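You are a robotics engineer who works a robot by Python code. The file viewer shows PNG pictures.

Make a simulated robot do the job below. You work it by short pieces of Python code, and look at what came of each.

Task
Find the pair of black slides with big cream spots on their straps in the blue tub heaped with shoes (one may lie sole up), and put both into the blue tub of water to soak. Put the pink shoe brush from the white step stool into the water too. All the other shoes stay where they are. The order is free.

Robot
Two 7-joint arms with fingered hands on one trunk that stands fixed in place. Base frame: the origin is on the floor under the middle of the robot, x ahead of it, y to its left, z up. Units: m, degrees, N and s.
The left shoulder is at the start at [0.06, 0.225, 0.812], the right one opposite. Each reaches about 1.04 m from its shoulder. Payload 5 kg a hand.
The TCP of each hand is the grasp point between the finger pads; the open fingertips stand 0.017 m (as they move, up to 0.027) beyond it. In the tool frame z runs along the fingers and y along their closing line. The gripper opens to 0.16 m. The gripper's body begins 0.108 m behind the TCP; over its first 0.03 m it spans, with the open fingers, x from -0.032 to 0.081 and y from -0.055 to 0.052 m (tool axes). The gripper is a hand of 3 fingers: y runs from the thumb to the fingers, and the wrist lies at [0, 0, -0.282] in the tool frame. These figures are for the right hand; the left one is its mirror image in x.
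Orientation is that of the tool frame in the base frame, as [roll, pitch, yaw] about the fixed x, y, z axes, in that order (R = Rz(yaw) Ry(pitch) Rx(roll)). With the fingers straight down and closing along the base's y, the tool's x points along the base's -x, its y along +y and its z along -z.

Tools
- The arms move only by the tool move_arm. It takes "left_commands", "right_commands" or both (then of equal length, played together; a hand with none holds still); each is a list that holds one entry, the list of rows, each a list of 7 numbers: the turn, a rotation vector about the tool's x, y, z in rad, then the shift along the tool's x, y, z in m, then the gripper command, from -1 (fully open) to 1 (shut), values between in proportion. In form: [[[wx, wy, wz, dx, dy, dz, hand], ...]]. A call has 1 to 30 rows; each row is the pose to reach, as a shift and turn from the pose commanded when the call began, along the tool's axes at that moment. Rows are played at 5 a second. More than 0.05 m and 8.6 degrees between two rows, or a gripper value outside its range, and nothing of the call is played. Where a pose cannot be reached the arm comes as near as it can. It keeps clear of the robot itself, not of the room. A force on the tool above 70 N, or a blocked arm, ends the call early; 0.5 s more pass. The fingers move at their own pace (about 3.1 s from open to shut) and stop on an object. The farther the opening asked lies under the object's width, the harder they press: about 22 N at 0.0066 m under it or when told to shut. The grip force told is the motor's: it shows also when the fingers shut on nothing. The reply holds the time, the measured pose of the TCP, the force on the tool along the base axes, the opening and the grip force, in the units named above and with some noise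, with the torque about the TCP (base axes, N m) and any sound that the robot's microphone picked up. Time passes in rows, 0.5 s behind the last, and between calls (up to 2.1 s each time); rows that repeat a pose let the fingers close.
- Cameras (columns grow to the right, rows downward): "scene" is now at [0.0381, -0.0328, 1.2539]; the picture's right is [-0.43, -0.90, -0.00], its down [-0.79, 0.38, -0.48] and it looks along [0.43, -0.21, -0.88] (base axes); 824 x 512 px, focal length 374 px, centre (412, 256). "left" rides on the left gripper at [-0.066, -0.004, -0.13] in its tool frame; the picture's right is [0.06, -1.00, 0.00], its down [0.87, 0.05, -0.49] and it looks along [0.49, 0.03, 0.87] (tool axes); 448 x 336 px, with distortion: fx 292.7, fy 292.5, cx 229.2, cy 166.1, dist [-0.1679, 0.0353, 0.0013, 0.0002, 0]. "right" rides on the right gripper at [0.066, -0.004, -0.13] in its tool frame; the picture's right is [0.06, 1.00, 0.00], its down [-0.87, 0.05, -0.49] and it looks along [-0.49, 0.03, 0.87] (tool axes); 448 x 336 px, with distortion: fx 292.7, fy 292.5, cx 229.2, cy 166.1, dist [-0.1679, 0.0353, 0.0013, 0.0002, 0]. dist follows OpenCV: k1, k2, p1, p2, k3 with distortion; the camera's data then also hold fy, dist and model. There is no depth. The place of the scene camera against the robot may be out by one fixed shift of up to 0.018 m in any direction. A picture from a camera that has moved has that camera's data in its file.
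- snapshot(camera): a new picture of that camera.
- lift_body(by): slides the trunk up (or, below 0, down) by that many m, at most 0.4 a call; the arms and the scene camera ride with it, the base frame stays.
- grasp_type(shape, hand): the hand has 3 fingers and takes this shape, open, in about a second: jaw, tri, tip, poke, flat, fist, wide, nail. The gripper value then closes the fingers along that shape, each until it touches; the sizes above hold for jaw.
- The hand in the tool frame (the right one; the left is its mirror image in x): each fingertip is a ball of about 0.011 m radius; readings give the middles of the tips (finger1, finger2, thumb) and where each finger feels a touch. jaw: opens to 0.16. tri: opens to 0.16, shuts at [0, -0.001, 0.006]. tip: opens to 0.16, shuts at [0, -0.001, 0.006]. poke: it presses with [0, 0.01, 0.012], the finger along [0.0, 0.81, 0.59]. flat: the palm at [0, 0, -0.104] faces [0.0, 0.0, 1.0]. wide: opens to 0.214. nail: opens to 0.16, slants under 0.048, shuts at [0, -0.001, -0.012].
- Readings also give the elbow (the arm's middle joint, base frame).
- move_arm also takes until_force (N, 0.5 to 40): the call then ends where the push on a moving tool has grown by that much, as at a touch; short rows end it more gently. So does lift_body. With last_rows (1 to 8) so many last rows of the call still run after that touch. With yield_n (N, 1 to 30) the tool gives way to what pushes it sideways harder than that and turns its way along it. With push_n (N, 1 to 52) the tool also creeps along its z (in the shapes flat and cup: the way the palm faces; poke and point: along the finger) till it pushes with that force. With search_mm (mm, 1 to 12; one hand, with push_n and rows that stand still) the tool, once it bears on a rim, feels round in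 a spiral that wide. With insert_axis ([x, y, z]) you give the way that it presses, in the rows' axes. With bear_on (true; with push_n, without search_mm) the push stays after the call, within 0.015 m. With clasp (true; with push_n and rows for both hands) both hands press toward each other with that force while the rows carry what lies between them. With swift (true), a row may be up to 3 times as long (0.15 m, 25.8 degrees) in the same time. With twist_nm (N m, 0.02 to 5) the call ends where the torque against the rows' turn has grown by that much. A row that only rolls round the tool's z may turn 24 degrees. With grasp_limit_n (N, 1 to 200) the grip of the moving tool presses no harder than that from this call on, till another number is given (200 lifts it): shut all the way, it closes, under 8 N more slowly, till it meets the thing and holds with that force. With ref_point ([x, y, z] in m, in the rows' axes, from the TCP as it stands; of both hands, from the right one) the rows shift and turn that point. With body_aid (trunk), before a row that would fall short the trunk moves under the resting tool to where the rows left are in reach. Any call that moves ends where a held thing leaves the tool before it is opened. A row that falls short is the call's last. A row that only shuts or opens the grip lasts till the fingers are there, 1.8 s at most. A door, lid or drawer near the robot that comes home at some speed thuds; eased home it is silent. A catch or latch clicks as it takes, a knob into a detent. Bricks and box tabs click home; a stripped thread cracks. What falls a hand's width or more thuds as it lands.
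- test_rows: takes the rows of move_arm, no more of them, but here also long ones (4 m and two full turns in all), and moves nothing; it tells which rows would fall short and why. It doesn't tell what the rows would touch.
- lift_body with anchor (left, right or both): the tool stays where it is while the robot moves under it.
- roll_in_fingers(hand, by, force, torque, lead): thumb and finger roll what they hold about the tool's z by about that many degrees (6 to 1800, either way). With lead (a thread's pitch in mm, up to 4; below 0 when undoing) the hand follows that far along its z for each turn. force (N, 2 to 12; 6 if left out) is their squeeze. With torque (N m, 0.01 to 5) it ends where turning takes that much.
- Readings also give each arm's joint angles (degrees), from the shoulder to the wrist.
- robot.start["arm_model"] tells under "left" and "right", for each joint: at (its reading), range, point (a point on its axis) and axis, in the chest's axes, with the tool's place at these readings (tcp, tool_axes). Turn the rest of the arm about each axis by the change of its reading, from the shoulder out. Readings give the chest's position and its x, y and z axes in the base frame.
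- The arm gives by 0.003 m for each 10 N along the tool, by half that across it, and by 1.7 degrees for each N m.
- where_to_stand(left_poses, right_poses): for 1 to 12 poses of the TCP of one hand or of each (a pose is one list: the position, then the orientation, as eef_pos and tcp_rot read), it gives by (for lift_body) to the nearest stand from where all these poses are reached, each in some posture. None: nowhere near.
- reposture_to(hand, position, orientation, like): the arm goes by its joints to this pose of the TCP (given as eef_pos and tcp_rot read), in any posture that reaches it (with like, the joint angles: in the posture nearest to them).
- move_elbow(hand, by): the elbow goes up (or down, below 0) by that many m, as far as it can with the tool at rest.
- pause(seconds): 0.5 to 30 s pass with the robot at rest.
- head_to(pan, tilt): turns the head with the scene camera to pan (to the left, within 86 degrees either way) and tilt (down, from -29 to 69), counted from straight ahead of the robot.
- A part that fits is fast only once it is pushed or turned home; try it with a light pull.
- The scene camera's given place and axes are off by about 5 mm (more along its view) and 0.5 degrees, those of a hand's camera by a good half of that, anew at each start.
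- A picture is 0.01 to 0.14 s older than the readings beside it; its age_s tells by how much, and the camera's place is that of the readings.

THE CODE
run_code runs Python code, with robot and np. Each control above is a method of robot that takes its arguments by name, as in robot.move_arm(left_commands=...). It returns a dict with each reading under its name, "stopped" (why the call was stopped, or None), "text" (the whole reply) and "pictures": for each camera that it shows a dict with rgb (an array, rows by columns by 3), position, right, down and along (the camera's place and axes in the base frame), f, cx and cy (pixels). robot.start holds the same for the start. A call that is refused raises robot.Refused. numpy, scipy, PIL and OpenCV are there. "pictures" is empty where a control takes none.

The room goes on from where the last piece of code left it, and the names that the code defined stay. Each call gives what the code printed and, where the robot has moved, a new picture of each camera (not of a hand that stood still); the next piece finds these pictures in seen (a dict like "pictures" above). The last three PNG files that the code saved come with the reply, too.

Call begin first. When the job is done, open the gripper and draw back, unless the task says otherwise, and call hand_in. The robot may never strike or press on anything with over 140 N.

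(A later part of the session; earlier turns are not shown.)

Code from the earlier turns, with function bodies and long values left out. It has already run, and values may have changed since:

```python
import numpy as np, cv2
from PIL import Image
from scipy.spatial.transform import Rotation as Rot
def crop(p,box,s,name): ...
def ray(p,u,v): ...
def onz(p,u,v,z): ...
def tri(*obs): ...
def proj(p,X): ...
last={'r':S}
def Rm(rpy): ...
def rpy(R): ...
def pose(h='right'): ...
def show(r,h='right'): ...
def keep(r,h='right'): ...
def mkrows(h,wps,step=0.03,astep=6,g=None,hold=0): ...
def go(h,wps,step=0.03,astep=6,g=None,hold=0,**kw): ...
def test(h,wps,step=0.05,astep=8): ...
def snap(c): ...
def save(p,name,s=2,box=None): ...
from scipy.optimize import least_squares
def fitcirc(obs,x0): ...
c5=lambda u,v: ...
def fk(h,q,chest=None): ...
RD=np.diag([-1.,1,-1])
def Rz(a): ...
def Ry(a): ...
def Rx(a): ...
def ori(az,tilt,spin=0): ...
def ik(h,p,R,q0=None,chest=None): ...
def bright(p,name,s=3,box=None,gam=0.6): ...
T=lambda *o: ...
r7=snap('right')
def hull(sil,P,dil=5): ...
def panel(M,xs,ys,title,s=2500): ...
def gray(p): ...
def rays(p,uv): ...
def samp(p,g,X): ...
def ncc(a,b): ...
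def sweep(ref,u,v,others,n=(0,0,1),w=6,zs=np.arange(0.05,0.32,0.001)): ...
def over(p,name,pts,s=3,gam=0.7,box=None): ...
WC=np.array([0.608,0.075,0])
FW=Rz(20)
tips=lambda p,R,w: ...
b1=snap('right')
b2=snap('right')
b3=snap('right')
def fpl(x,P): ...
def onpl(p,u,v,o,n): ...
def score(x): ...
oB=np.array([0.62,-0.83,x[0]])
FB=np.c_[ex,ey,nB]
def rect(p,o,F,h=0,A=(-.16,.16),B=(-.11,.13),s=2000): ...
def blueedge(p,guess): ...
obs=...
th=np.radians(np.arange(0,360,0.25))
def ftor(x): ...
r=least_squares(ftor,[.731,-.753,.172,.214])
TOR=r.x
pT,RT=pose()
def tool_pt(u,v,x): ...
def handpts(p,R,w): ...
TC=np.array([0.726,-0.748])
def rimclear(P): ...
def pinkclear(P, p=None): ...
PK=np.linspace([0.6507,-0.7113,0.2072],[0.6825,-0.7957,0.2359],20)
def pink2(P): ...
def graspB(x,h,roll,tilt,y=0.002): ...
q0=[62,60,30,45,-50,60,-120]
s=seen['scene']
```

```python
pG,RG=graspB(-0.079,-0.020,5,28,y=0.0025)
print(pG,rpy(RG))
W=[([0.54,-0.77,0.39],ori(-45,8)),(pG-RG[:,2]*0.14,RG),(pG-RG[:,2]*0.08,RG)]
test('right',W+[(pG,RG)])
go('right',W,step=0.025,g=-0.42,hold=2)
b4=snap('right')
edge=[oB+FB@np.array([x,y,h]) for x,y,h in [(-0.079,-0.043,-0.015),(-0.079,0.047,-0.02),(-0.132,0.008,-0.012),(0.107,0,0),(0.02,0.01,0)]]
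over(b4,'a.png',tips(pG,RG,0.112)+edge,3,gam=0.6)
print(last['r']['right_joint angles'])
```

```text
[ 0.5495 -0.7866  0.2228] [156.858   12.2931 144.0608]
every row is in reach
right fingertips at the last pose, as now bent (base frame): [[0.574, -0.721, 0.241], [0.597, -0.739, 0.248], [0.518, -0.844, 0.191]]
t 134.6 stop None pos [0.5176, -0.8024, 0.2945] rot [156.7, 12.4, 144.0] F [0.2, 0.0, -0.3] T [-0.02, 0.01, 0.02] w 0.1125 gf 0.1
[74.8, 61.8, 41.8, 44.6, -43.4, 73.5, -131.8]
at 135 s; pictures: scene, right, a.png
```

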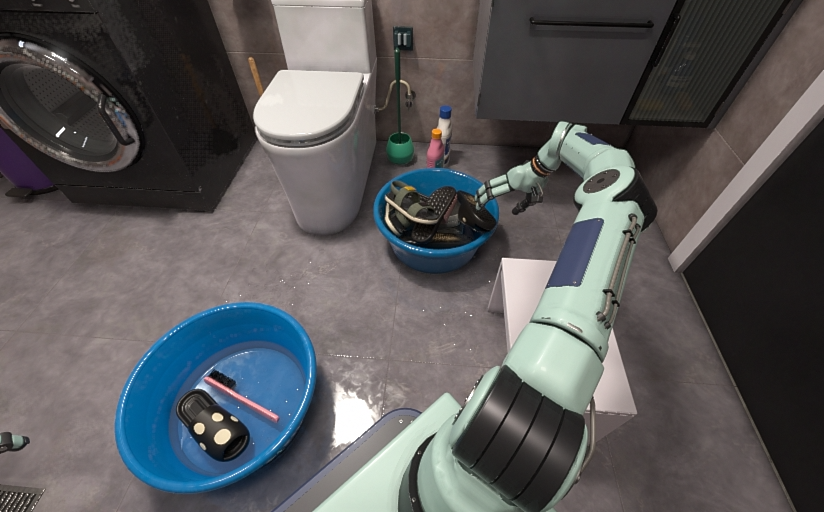

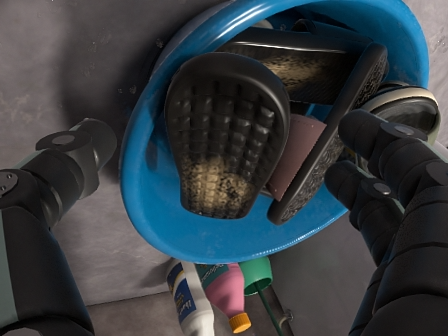

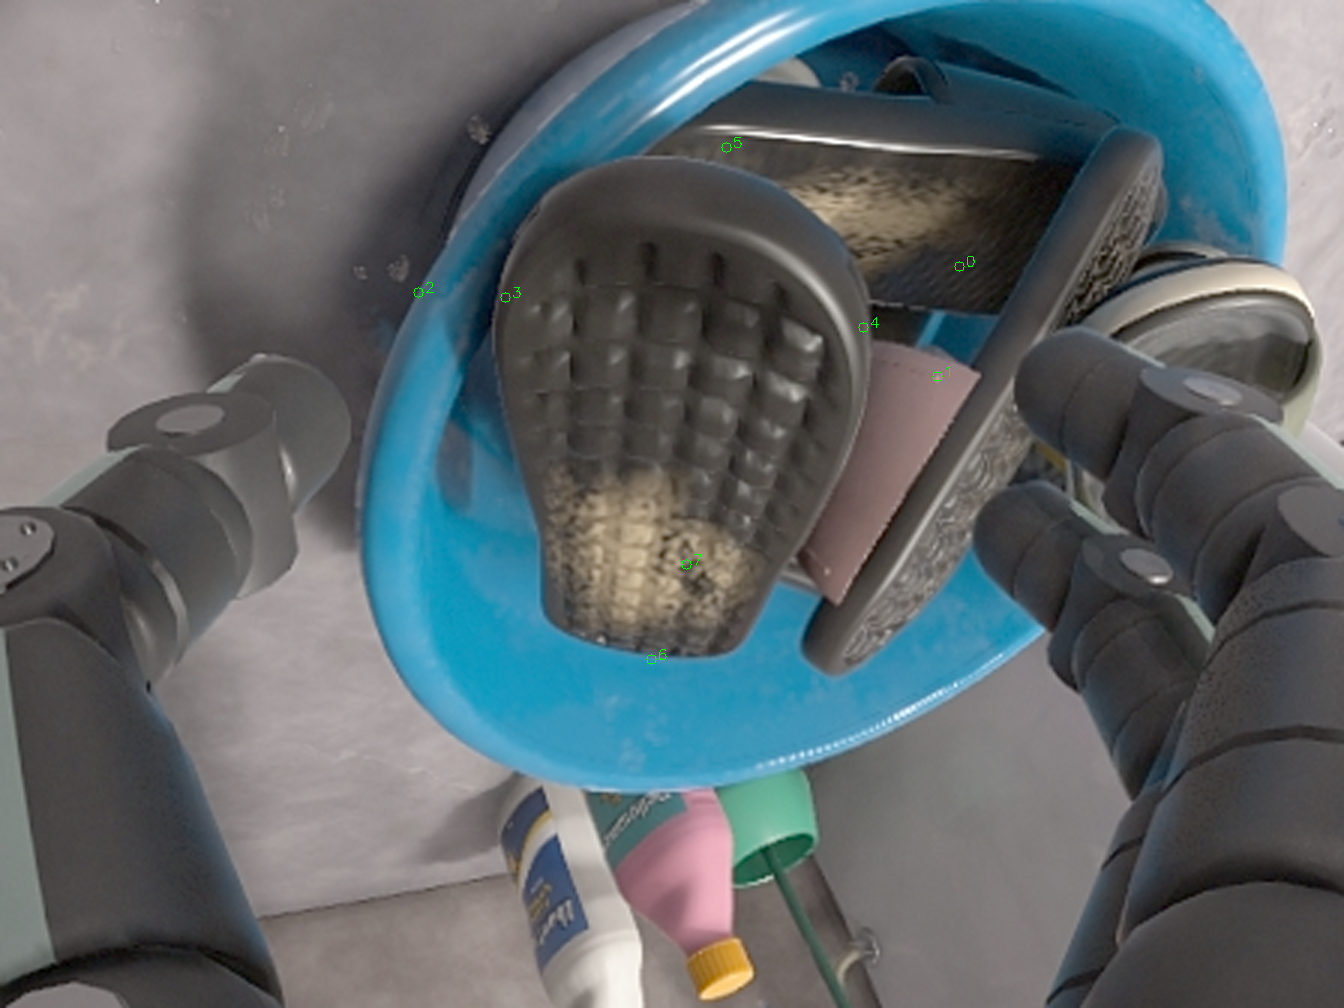

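```python
go('right',[(pG-RG[:,2]*0.04,RG)],step=0.01,g=-0.45,hold=1)
go('right',[(pG,RG)],step=0.004,until_force=2.5,hold=1)
b5=snap('right'); over(b5,'a.png',edge,2,gam=0.6)
save(snap('scene'),'c.png',5,(400,130,600,280))
print(pG,last['r']['right_joint angles'])
```

```text
t 136.2 stop None pos [0.536, -0.7962, 0.2596] rot [156.7, 12.4, 143.9] F [0.4, 1.0, 0.4] T [0.0, -0.02, -0.01] w 0.1147 gf 0.0
t 138.9 stop None pos [0.5478, -0.7864, 0.2217] rot [157.1, 12.3, 144.3] F [-0.7, 0.5, -0.2] T [-0.02, 0.01, 0.01] w 0.1147 gf 0.1
[ 0.5495 -0.7866  0.2228] [70.4, 70.0, 39.9, 38.0, -43.7, 70.1, -131.7]
at 139 s; pictures: scene, right, a.png, c.png
```

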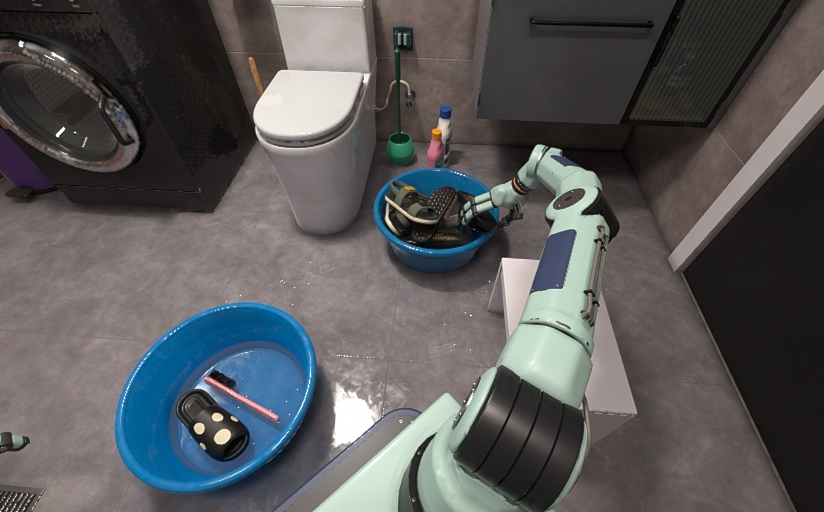

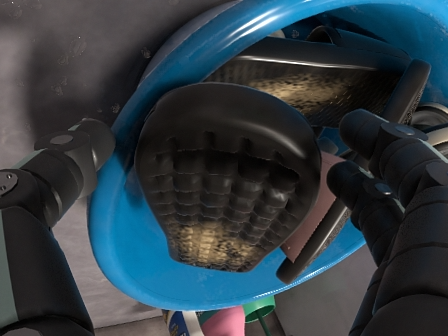

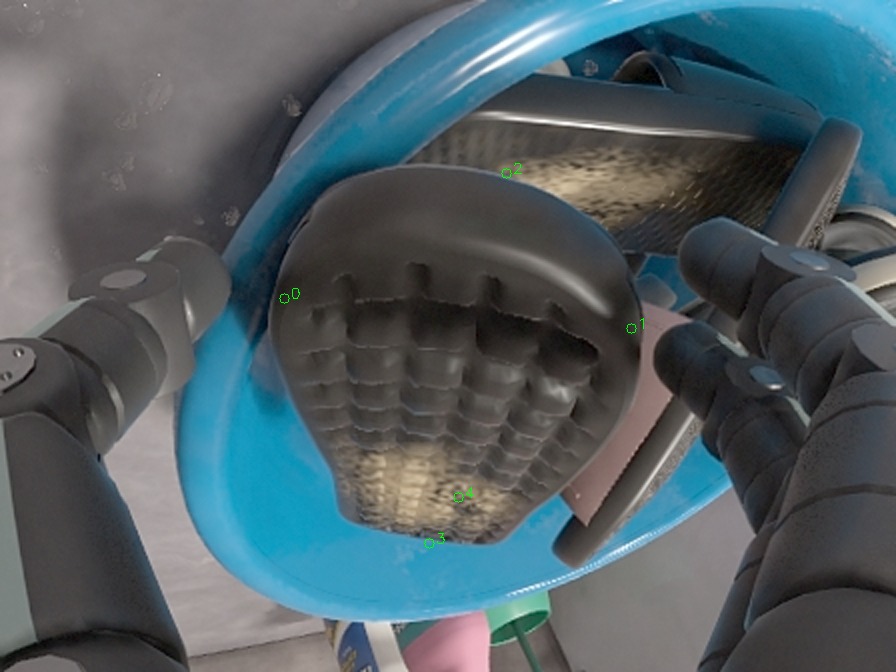

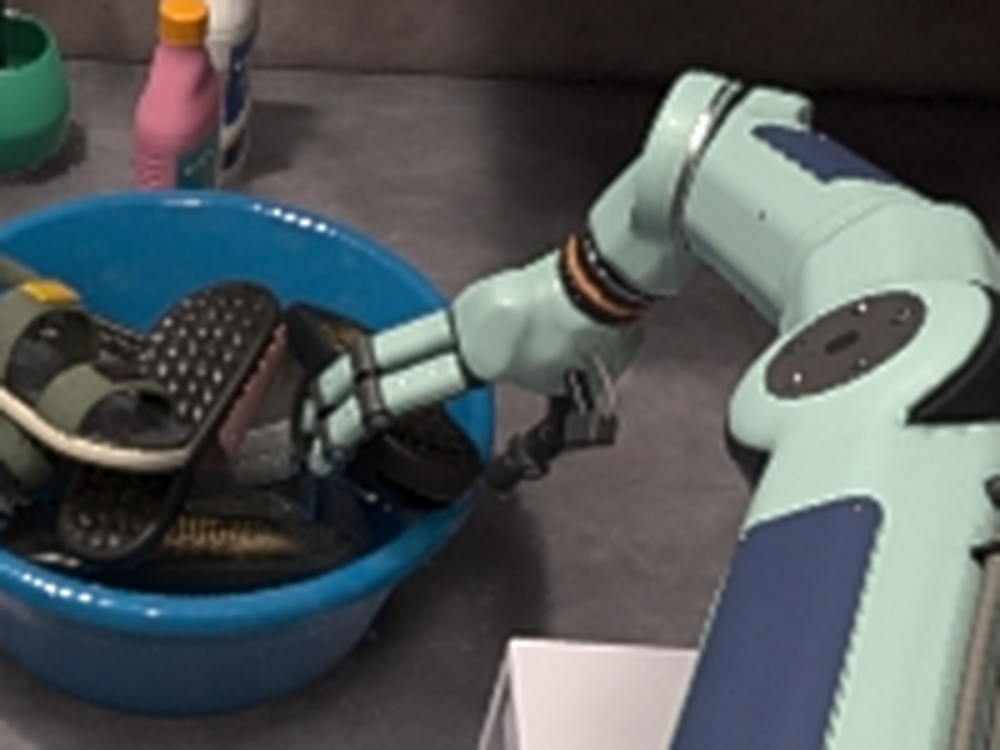

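```python
go('right',[(pG+FB[:,0]*0.003,RG)],step=0.002,until_force=2.5)
go('right',[(None,None,1.0)],hold=6,grasp_limit_n=22)
print(last['r']['right_fingertips'],last['r'].get('right_mean force'))
b6=snap('right'); over(b6,'a.png',edge,2,gam=0.6)
```

```text
t 139.9 stop None pos [0.5527, -0.7881, 0.2211] rot [157.0, 12.3, 144.2] F [0.0, -0.2, -0.2] T [0.0, 0.0, -0.01] w 0.1147 gf 0.0
t 143.2 stop None pos [0.5527, -0.7882, 0.2214] rot [157.0, 12.3, 144.2] F [-0.1, 0.1, 0.2] T [-0.01, 0.04, -0.01] w 0.0822 gf 22.1
    right_touch: [[0.0141, 0.0366, 0.0059], [-0.0159, 0.0481, 0.0068], [-0.0015, -0.0456, 0.005]]
[[0.0146, 0.0448, 0.0061], [-0.0152, 0.0554, 0.006], [0.0005, -0.0544, 0.0051]] [-0.01, 0.24, 0.73]
at 143 s; pictures: scene, right, a.png
```

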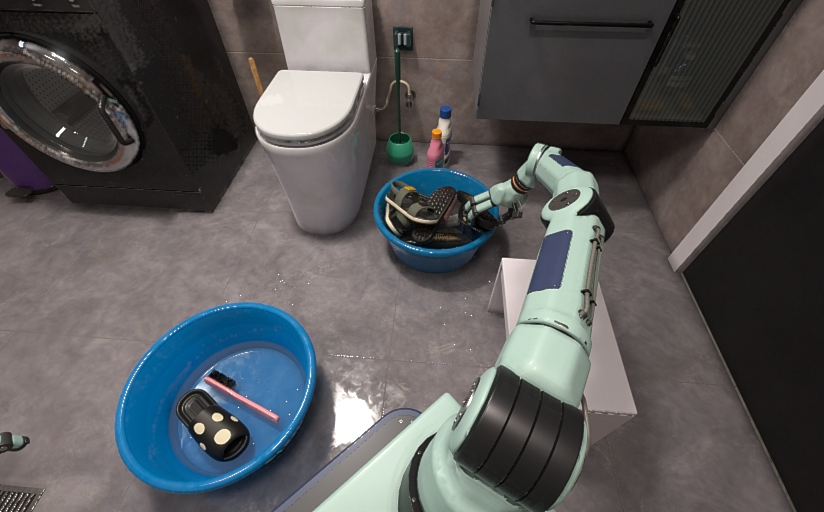

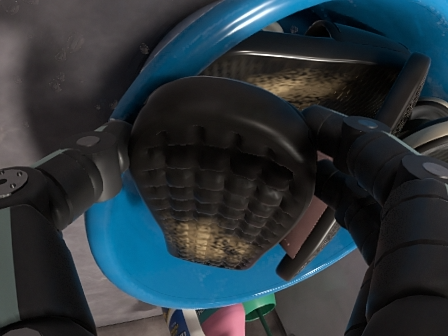

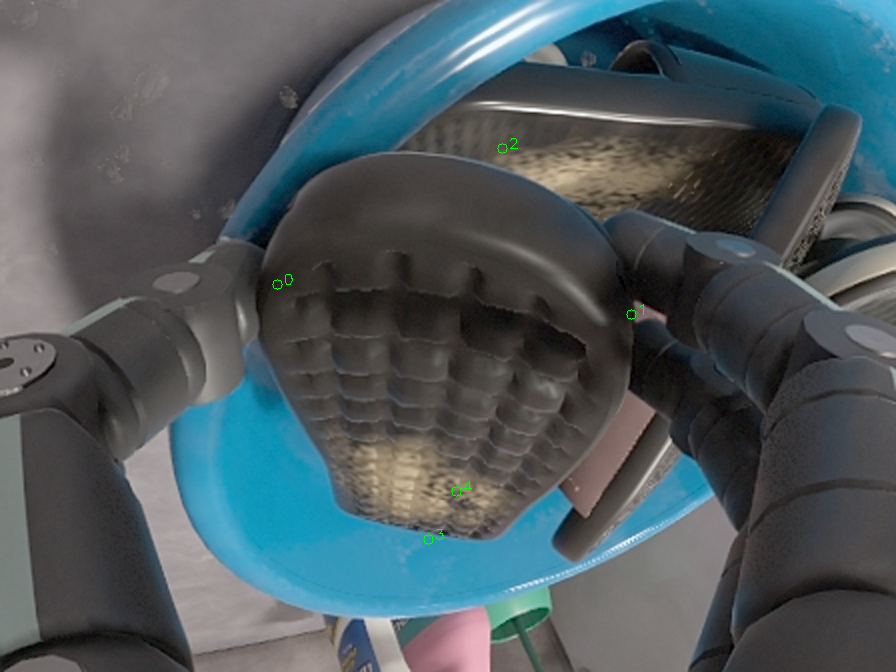

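```python
p,R=pose()
d=np.array([-0.03,-0.42,0.9]); d/=np.linalg.norm(d)
go('right',[(p+d*0.05,R)],step=0.005,until_force=6,hold=2)
print(last['r']['right_fingertips'],last['r'].get('right_mean force'))
b7=snap('right'); bright(b7,'a.png',2)
save(snap('scene'),'c.png',5,(370,130,600,290))
```

```text
t 146.0 stop None pos [0.5506, -0.8075, 0.2675] rot [157.0, 12.1, 144.3] F [0.8, 1.0, -1.8] T [0.06, 0.09, -0.03] w 0.0822 gf 21.9
    right_touch: [[0.0138, 0.0367, 0.006], [-0.0162, 0.0483, 0.0073], [-0.0024, -0.0455, 0.0047]]
[[0.0149, 0.0442, 0.0057], [-0.0152, 0.0554, 0.006], [0.0005, -0.0544, 0.0051]] [-0.2, -0.31, -0.93]
at 146 s; pictures: scene, right, a.png, c.png
```

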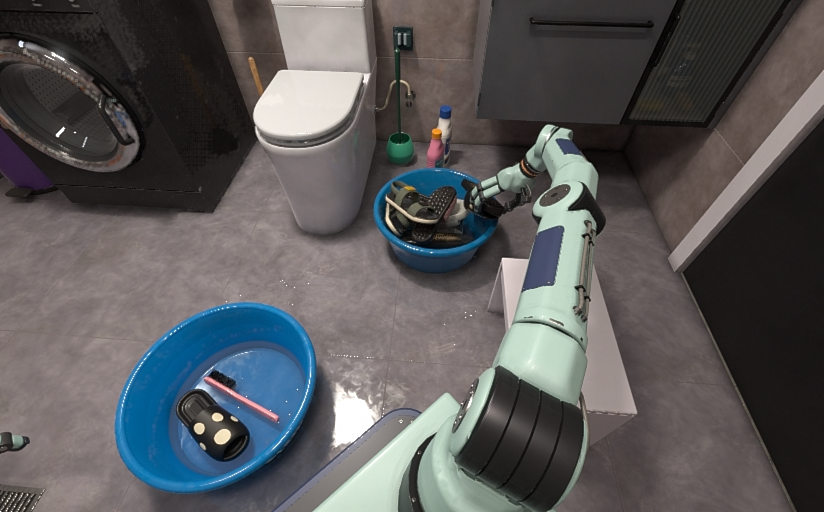

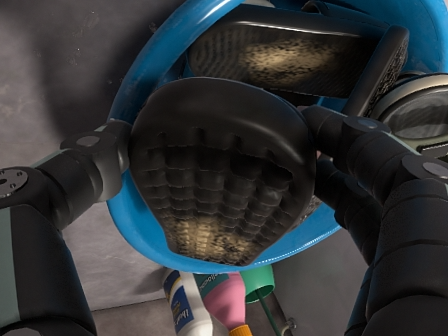

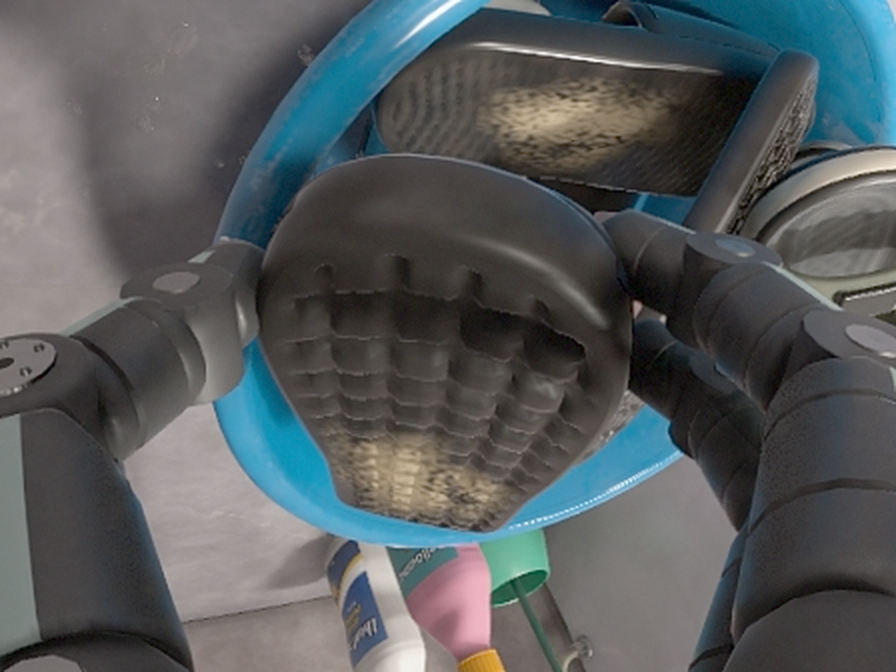

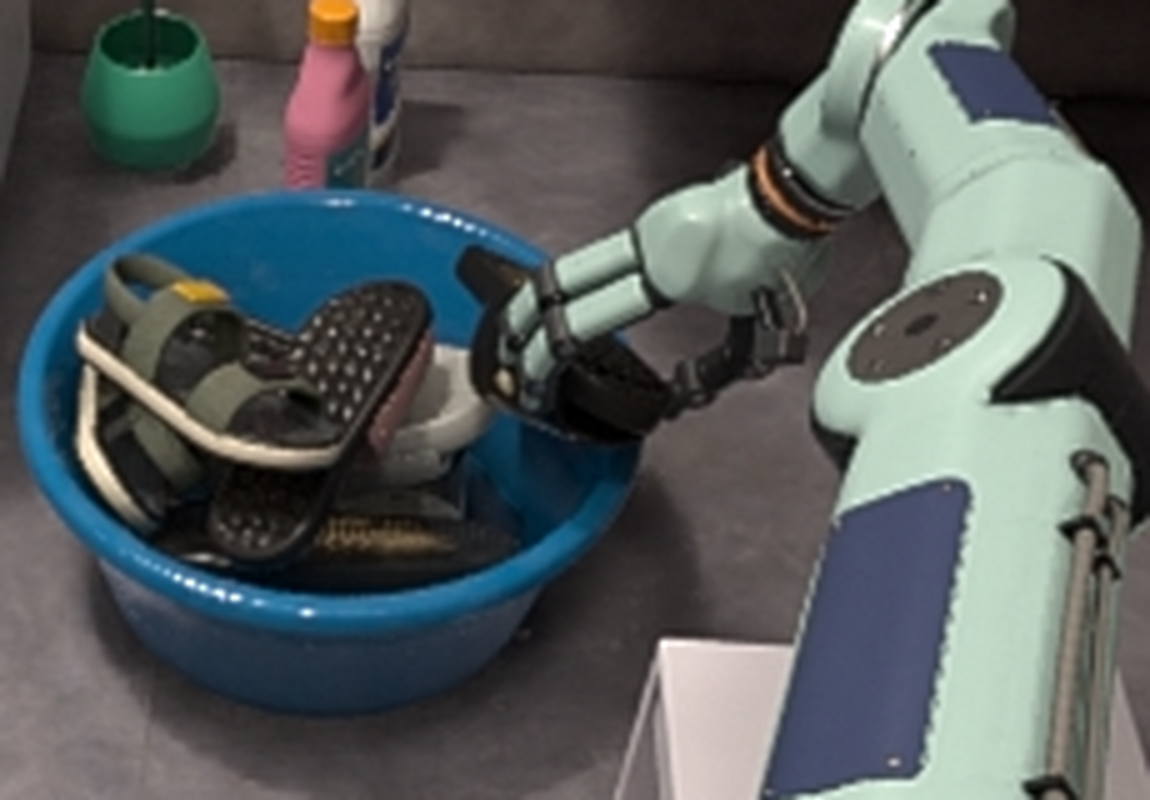

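```python
p,R=pose()
go('right',[([0.54,-0.82,0.33],R),([0.52,-0.79,0.45],R)],step=0.015)
RBw=ori(20,14)@Rot.from_euler('x',0,degrees=True).as_matrix()
pBw=WC+FW@np.array([-0.062,-0.085,0])
W=[([0.52,-0.5,0.47],ori(-15,16)),([0.54,-0.25,0.45],ori(5,16)),(pBw+[0,0,0.42],RBw)]
test('right',W+[(pBw+[0,0,0.09],RBw)])
go('right',W,step=0.033)
keep(robot.head_to(pan=0,tilt=55))
RL=ori(-90,45,180)
print(ik('left',np.array([0.62,0.42,0.32]),RL))
test('left',[([0.62,0.42,0.32],RL)])
```

```text
t 149.3 stop None pos [0.519, -0.7917, 0.4501] rot [156.6, 12.1, 144.1] F [-0.5, -0.2, -1.4] T [0.07, 0.06, 0.03] w 0.0821 gf 22.3
    right_touch: [[0.0143, 0.0367, 0.0056], [-0.0166, 0.048, 0.0077], [-0.0018, -0.0454, 0.005]]
every row is in reach
right fingertips at the last pose, as now bent (base frame): [[0.553, 0.009, 0.078], [0.577, 0.03, 0.086], [0.6, -0.079, 0.083]]
t 154.5 stop None pos [0.5821, -0.0274, 0.4181] rot [-179.8, 13.8, -160.0] F [-0.2, -0.7, -1.4] T [-0.02, 0.06, 0.01] w 0.0819 gf 21.7
    right_touch: [[0.0141, 0.0368, 0.0062], [-0.016, 0.0477, 0.0071], [-0.0014, -0.046, 0.0057]]
t 156.0 stop None pos [0.5821, -0.0275, 0.4184] rot [-179.9, 14.1, -159.9] F [-0.3, 0.0, -0.4] T [-0.02, 0.06, 0.03] w 0.0819 gf 22.2
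    right_touch: [[0.0142, 0.0366, 0.0058], [-0.0166, 0.0479, 0.0065], [-0.0015, -0.0462, 0.0049]]
(array([ 29.,  59., -14.,  60.,   3.,  96., 102.]), np.float64(0.0))
every row is in reach
left fingertips at the last pose, as now bent (base frame): [[0.53, 0.425, 0.306], [0.53, 0.404, 0.327], [0.713, 0.415, 0.317]]
at 156 s; pictures: scene, right
```

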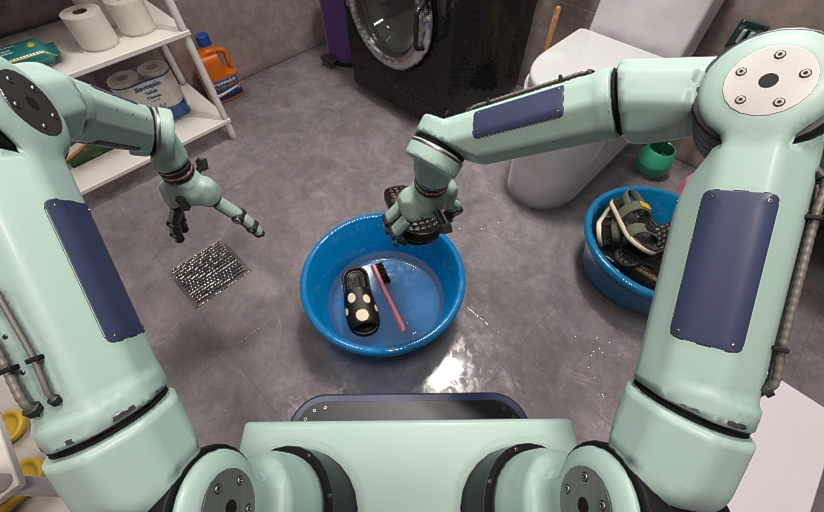

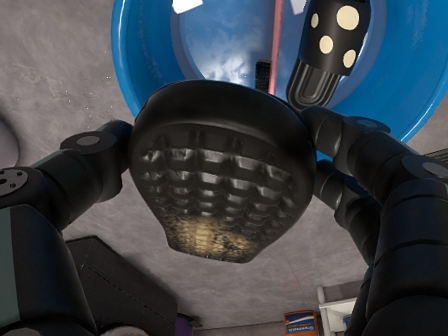

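```python
RL=ori(-90,48,180)
go('left',[([0.62,0.40,0.30],RL)],step=0.03,astep=7,hold=1)
l2=snap('left'); 
im=Image.fromarray((255*(l2['rgb']/255.)**.7).astype(np.uint8)).rotate(180).resize((1344,1008),Image.LANCZOS); im.save('a.png')
print(last['r']['left_elbow'])
```

```text
t 159.5 stop None pos [0.6214, 0.3988, 0.2994] rot [179.9, -48.0, -89.8] F [0.2, -0.3, 0.0] T [-0.02, -0.03, 0.03] w 0.1599 gf 0.0
    right_touch: [[0.0134, 0.038, 0.0056], [-0.0161, 0.0479, 0.0073], [-0.0021, -0.0464, 0.0056]]
[0.3842, 0.4478, 0.7014]
at 159 s; pictures: scene, left, a.png
```

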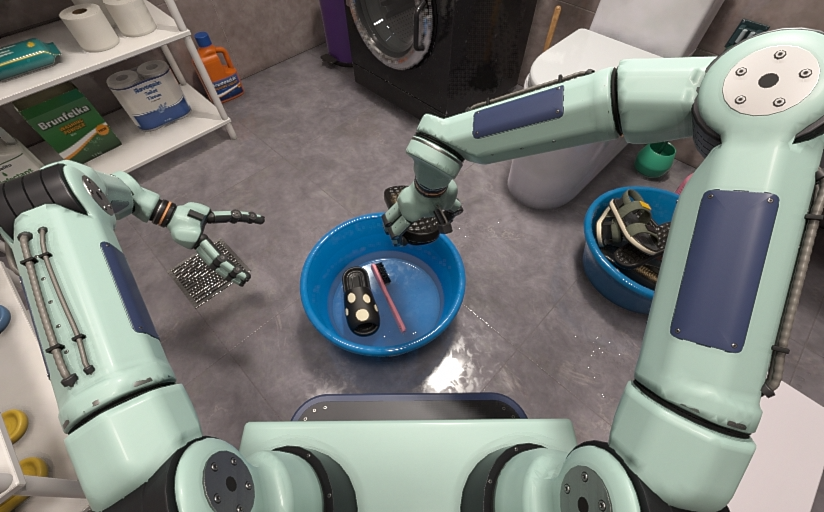

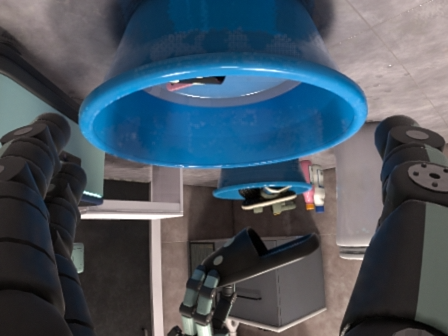

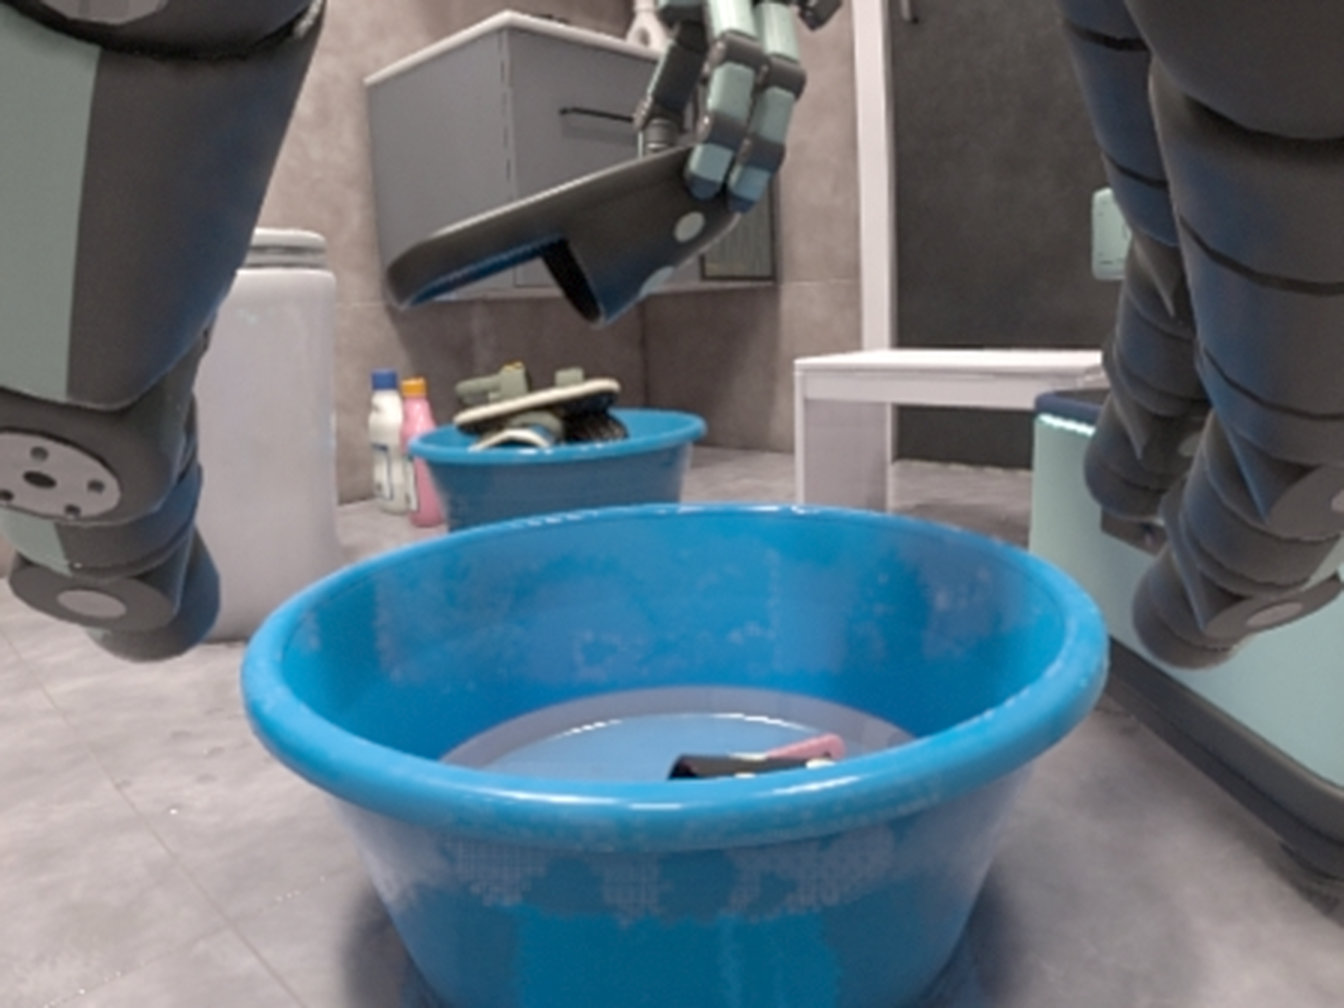

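```python
Rv=FW@Rx(38)@Ry(-16)@RD
go('right',[(pBw+[0,0.05,0.38],Rv)],step=0.02,astep=5,hold=1)
l3=snap('left')
im=Image.fromarray((255*(l3['rgb']/255.)**.7).astype(np.uint8)).rotate(180).crop((100,0,330,150)).resize((1150,750),Image.LANCZOS); im.save('a.png')
RBw=ori(20,17)
go('right',[(pBw+[0,0,0.32],RBw)],step=0.02,astep=5,hold=1)
l4=snap('left')
im=Image.fromarray((255*(l4['rgb']/255.)**.7).astype(np.uint8)).rotate(180).resize((896,672),Image.LANCZOS); im.save('b.png')
```

```text
t 161.5 stop None pos [0.5782, 0.0237, 0.3803] rot [140.9, 12.4, -170.1] F [0.1, 0.1, -0.5] T [-0.05, 0.07, 0.01] w 0.0817 gf 21.8
    right_touch: [[0.0137, 0.0374, 0.0058], [-0.0159, 0.0474, 0.0078], [-0.0023, -0.0461, 0.0054]]
t 163.4 stop None pos [0.5779, -0.0244, 0.3202] rot [179.8, 17.2, -160.4] F [0.0, 0.6, -1.3] T [-0.01, 0.07, 0.05] w 0.0817 gf 21.9
    right_touch: [[0.014, 0.0367, 0.0064], [-0.0155, 0.0478, 0.0078], [-0.0017, -0.0463, 0.0047]]
at 163 s; pictures: scene, right, a.png, b.png
```

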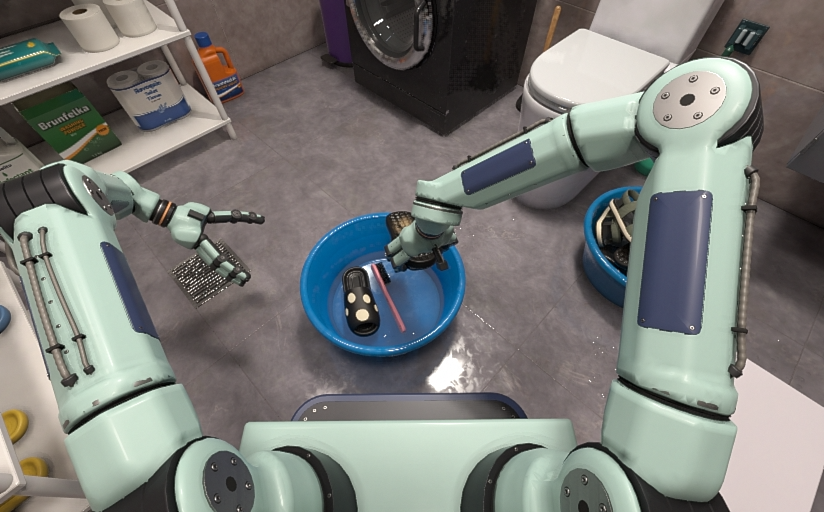

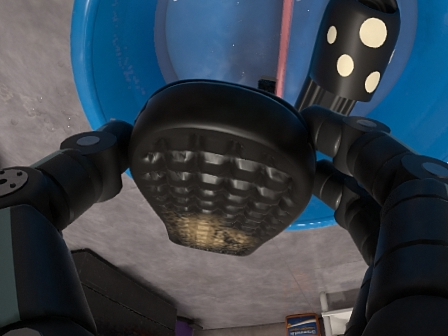

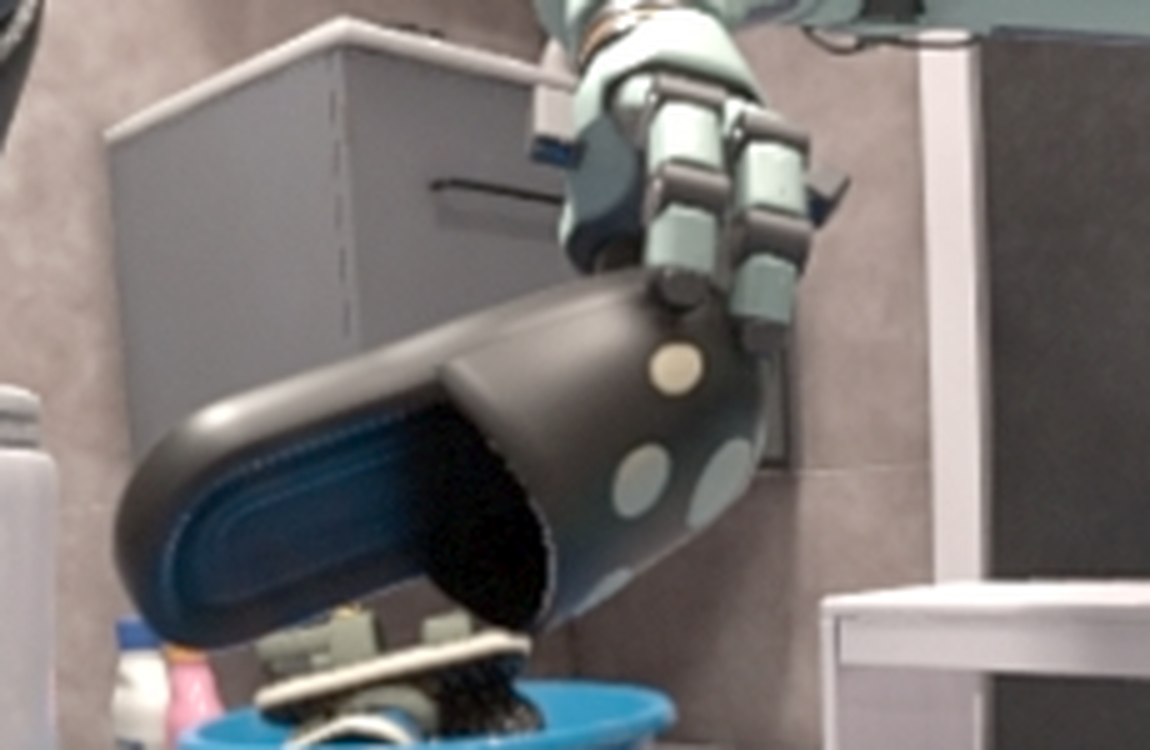

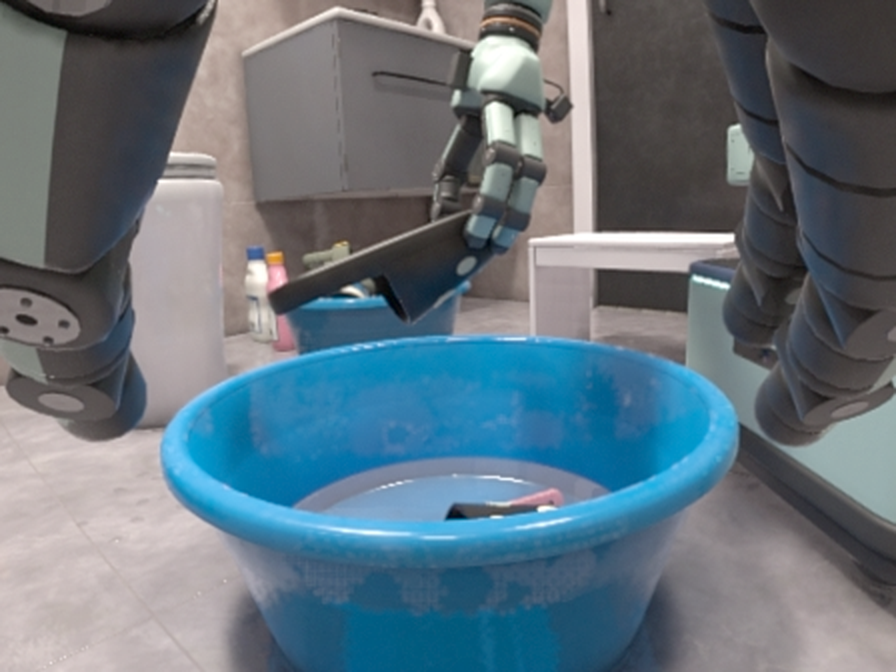

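```python
pBw=WC+FW@np.array([-0.054,-0.08,0]); RBw=ori(22,19)
go('right',[(pBw+[0,0,0.17],RBw)],step=0.018,hold=1)
go('right',[(pBw+[0,0,0.105],RBw)],step=0.005,until_force=3)
keep(robot.pause(seconds=1)); print(last['r'].get('right_mean force'))
save(snap('scene'),'c.png',4,(280,190,500,370))
l4=snap('left')
im=Image.fromarray((255*(l4['rgb']/255.)**.7).astype(np.uint8)).rotate(180).resize((896,672),Image.LANCZOS); im.save('b.png')
```

```text
t 165.7 stop None pos [0.5837, -0.02, 0.1688] rot [-180.0, 18.5, -158.0] F [0.1, -0.9, -0.8] T [-0.01, 0.05, 0.01] w 0.0817 gf 21.8
    right_touch: [[0.0137, 0.0361, 0.0064], [-0.016, 0.047, 0.0082], [-0.0025, -0.0458, 0.0048]]
t 168.8 stop None pos [0.5856, -0.0186, 0.1046] rot [-179.7, 18.9, -157.8] F [-0.1, -0.2, -0.6] T [-0.03, 0.07, 0.04] w 0.0817 gf 22.2
    right_touch: [[0.0145, 0.0372, 0.0055], [-0.0157, 0.0472, 0.0081], [-0.0021, -0.0462, 0.0047]]
t 169.8 stop None pos [0.5857, -0.0194, 0.1045] rot [-179.7, 18.9, -157.8] F [0.0, 0.7, -1.7] T [-0.03, 0.09, -0.01] w 0.0817 gf 22.0
    right_touch: [[0.014, 0.0365, 0.0058], [-0.0158, 0.0478, 0.0084], [-0.0022, -0.0455, 0.0049]]
[-0.13, -0.25, -0.92]
at 170 s; pictures: scene, right, c.png, b.png
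```

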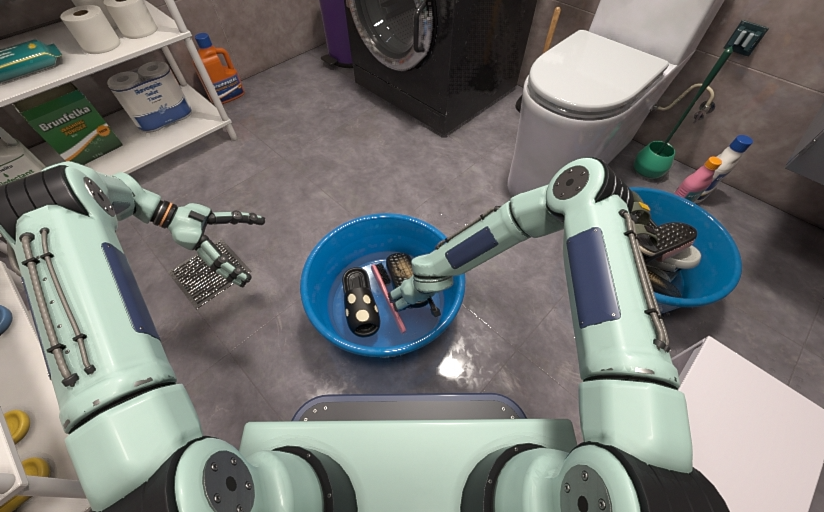

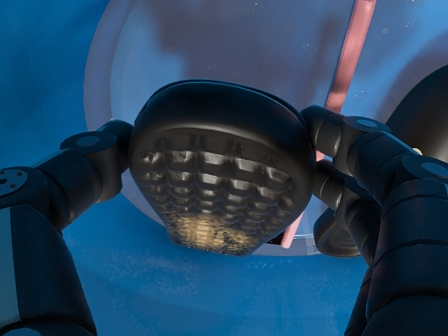

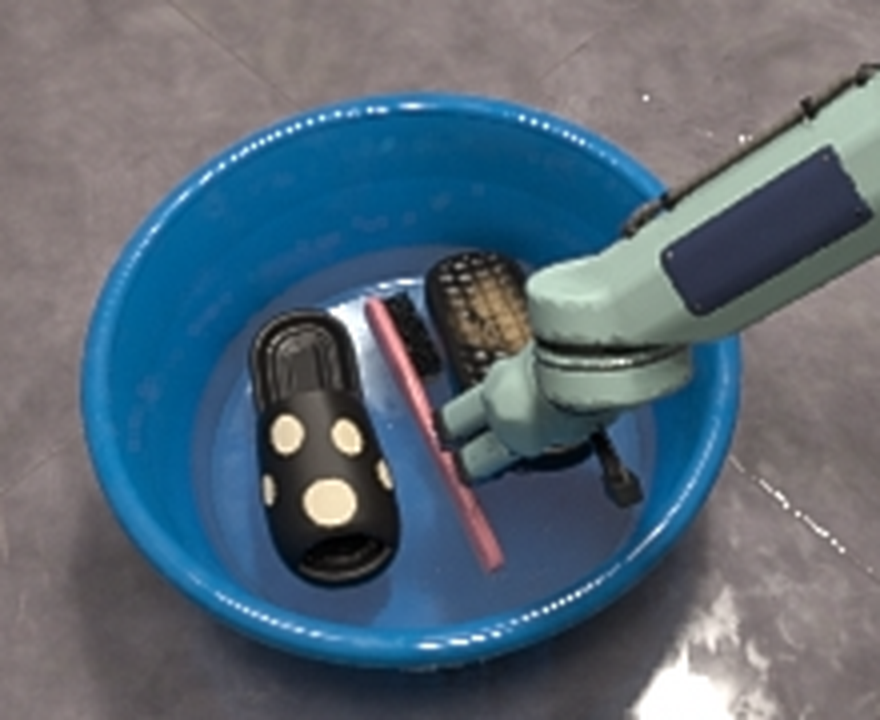

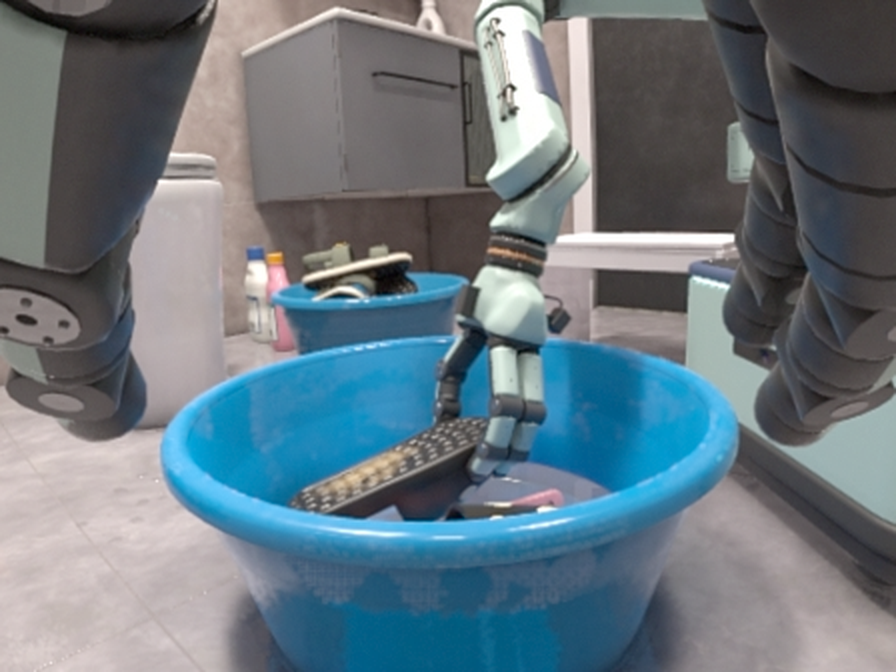

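```python
pBw=WC+FW@np.array([-0.062,-0.078,0])
go('right',[(pBw+[0,0,0.086],RBw)],step=0.003,until_force=2.5)
keep(robot.pause(seconds=1)); print(last['r'].get('right_mean force'))
if last['r']['right_mean force'][2]<-0.3:
    go('right',[(pBw+[0,0,0.074],RBw)],step=0.002,until_force=2)
    keep(robot.pause(seconds=1)); print(last['r'].get('right_mean force'))
save(snap('scene'),'c.png',4,(280,190,500,370))
```

```text
t 171.7 stop None pos [0.5756, -0.0197, 0.0866] rot [179.9, 19.7, -157.9] F [0.3, 0.7, -0.9] T [0.01, -0.01, 0.01] w 0.0816 gf 22.1
    right_touch: [[0.0139, 0.0372, 0.0057], [-0.0162, 0.0474, 0.0084], [-0.0024, -0.0461, 0.005]]
t 172.7 stop None pos [0.5756, -0.0197, 0.0867] rot [179.9, 19.7, -157.9] F [-0.6, -0.6, 0.2] T [-0.02, 0.02, -0.04] w 0.0816 gf 22.0
    right_touch: [[0.0137, 0.0373, 0.006], [-0.0157, 0.047, 0.0078], [-0.0022, -0.0469, 0.0052]]
[-0.11, 0.0, -0.58]
t 173.9 stop stopped in row 4 (right hand): the force on the tool changed by as much as was asked; the commanded pose now lies on the row's line, as far along as the tool got pos [0.5757, -0.0183, 0.0835] rot [179.7, 19.1, -158.0] F [-0.5, -0.3, 0.3] T [-0.03, -0.04, 0.03] w 0.0815 gf 21.7
    right_touch: [[0.014, 0.0362, 0.0057], [-0.0158, 0.0472, 0.0079], [-0.0023, -0.0461, 0.0059]]
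t 174.9 stop None pos [0.5755, -0.0191, 0.084] rot [179.7, 19.2, -158.0] F [1.3, -0.3, 0.5] T [0.03, -0.02, 0.03] w 0.0815 gf 22.3
    right_touch: [[0.014, 0.0368, 0.006], [-0.0165, 0.0474, 0.0082], [-0.0023, -0.0463, 0.0054]]
[-0.36, 0.05, 0.51]
at 175 s; pictures: scene, right, c.png
```

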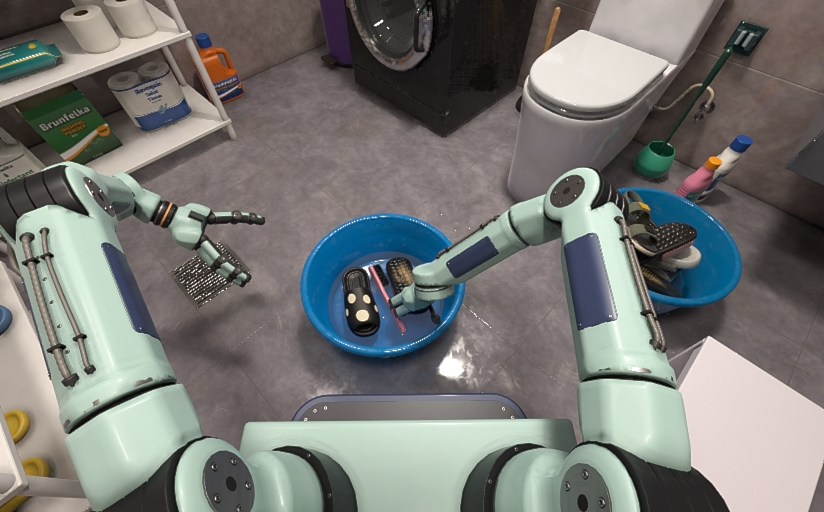

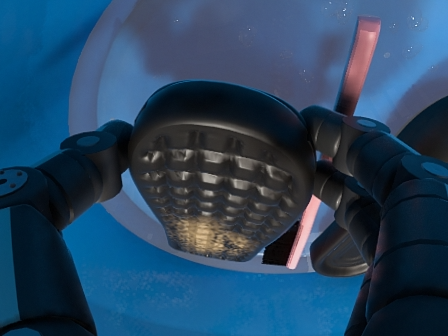

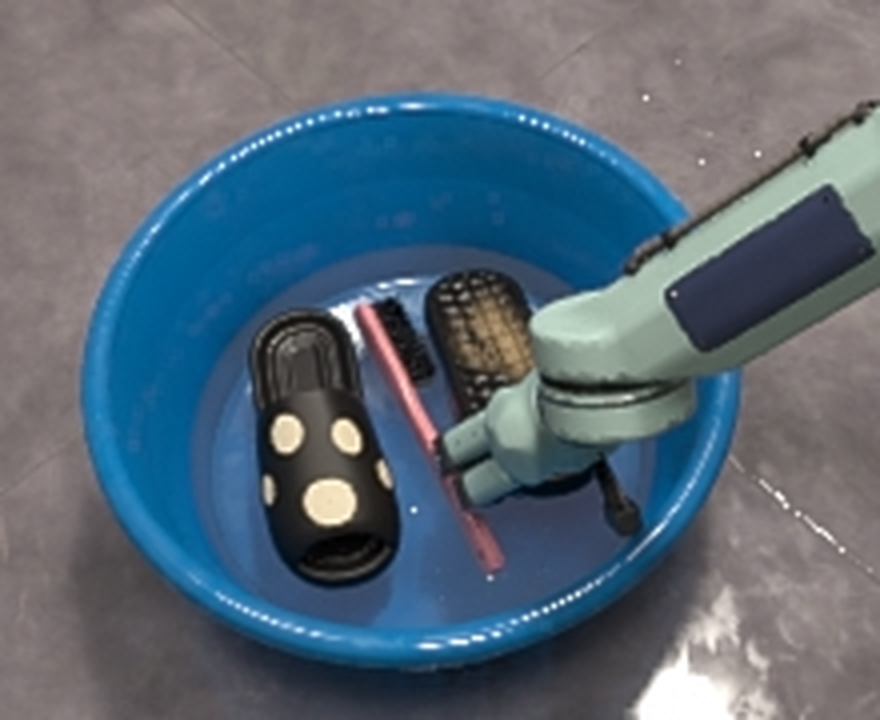

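```python
go('right',[(None,None,-0.2)],hold=3)
go('right',[(None,None,-0.5)],hold=3)
p,R=pose()
go('right',[(p+[0,0.008,0.09],R)],step=0.008)
go('right',[([0.53,0.03,0.34],ori(18,3))],step=0.025,hold=2)
keep(robot.pause(seconds=3))
save(snap('scene'),'c.png',4,(280,190,500,370)); save(snap('right'),'a.png',2)
```

```text
t 176.6 stop None pos [0.5754, -0.0192, 0.0839] rot [179.7, 19.1, -158.0] F [0.5, 0.1, 0.3] T [-0.02, 0.02, 0.0] w 0.0975 gf 0.0
t 178.4 stop None pos [0.5754, -0.0193, 0.0839] rot [179.7, 19.1, -158.0] F [0.8, -0.1, 0.3] T [-0.02, -0.02, -0.02] w 0.1179 gf 0.1
t 181.3 stop None pos [0.5759, -0.0109, 0.1739] rot [179.7, 19.1, -158.0] F [0.6, 0.5, 0.0] T [-0.02, 0.01, -0.06] w 0.1179 gf 0.2
t 183.3 stop None pos [0.5305, 0.0311, 0.3388] rot [-179.6, 2.9, -161.9] F [-0.5, 0.0, -0.3] T [0.01, 0.01, -0.03] w 0.1179 gf 0.1
t 186.3 stop None pos [0.5306, 0.0309, 0.339] rot [-179.6, 2.9, -161.9] F [0.0, -0.9, -0.6] T [0.01, 0.01, -0.03] w 0.1179 gf 0.1
at 186 s; pictures: scene, right, c.png, a.png
```

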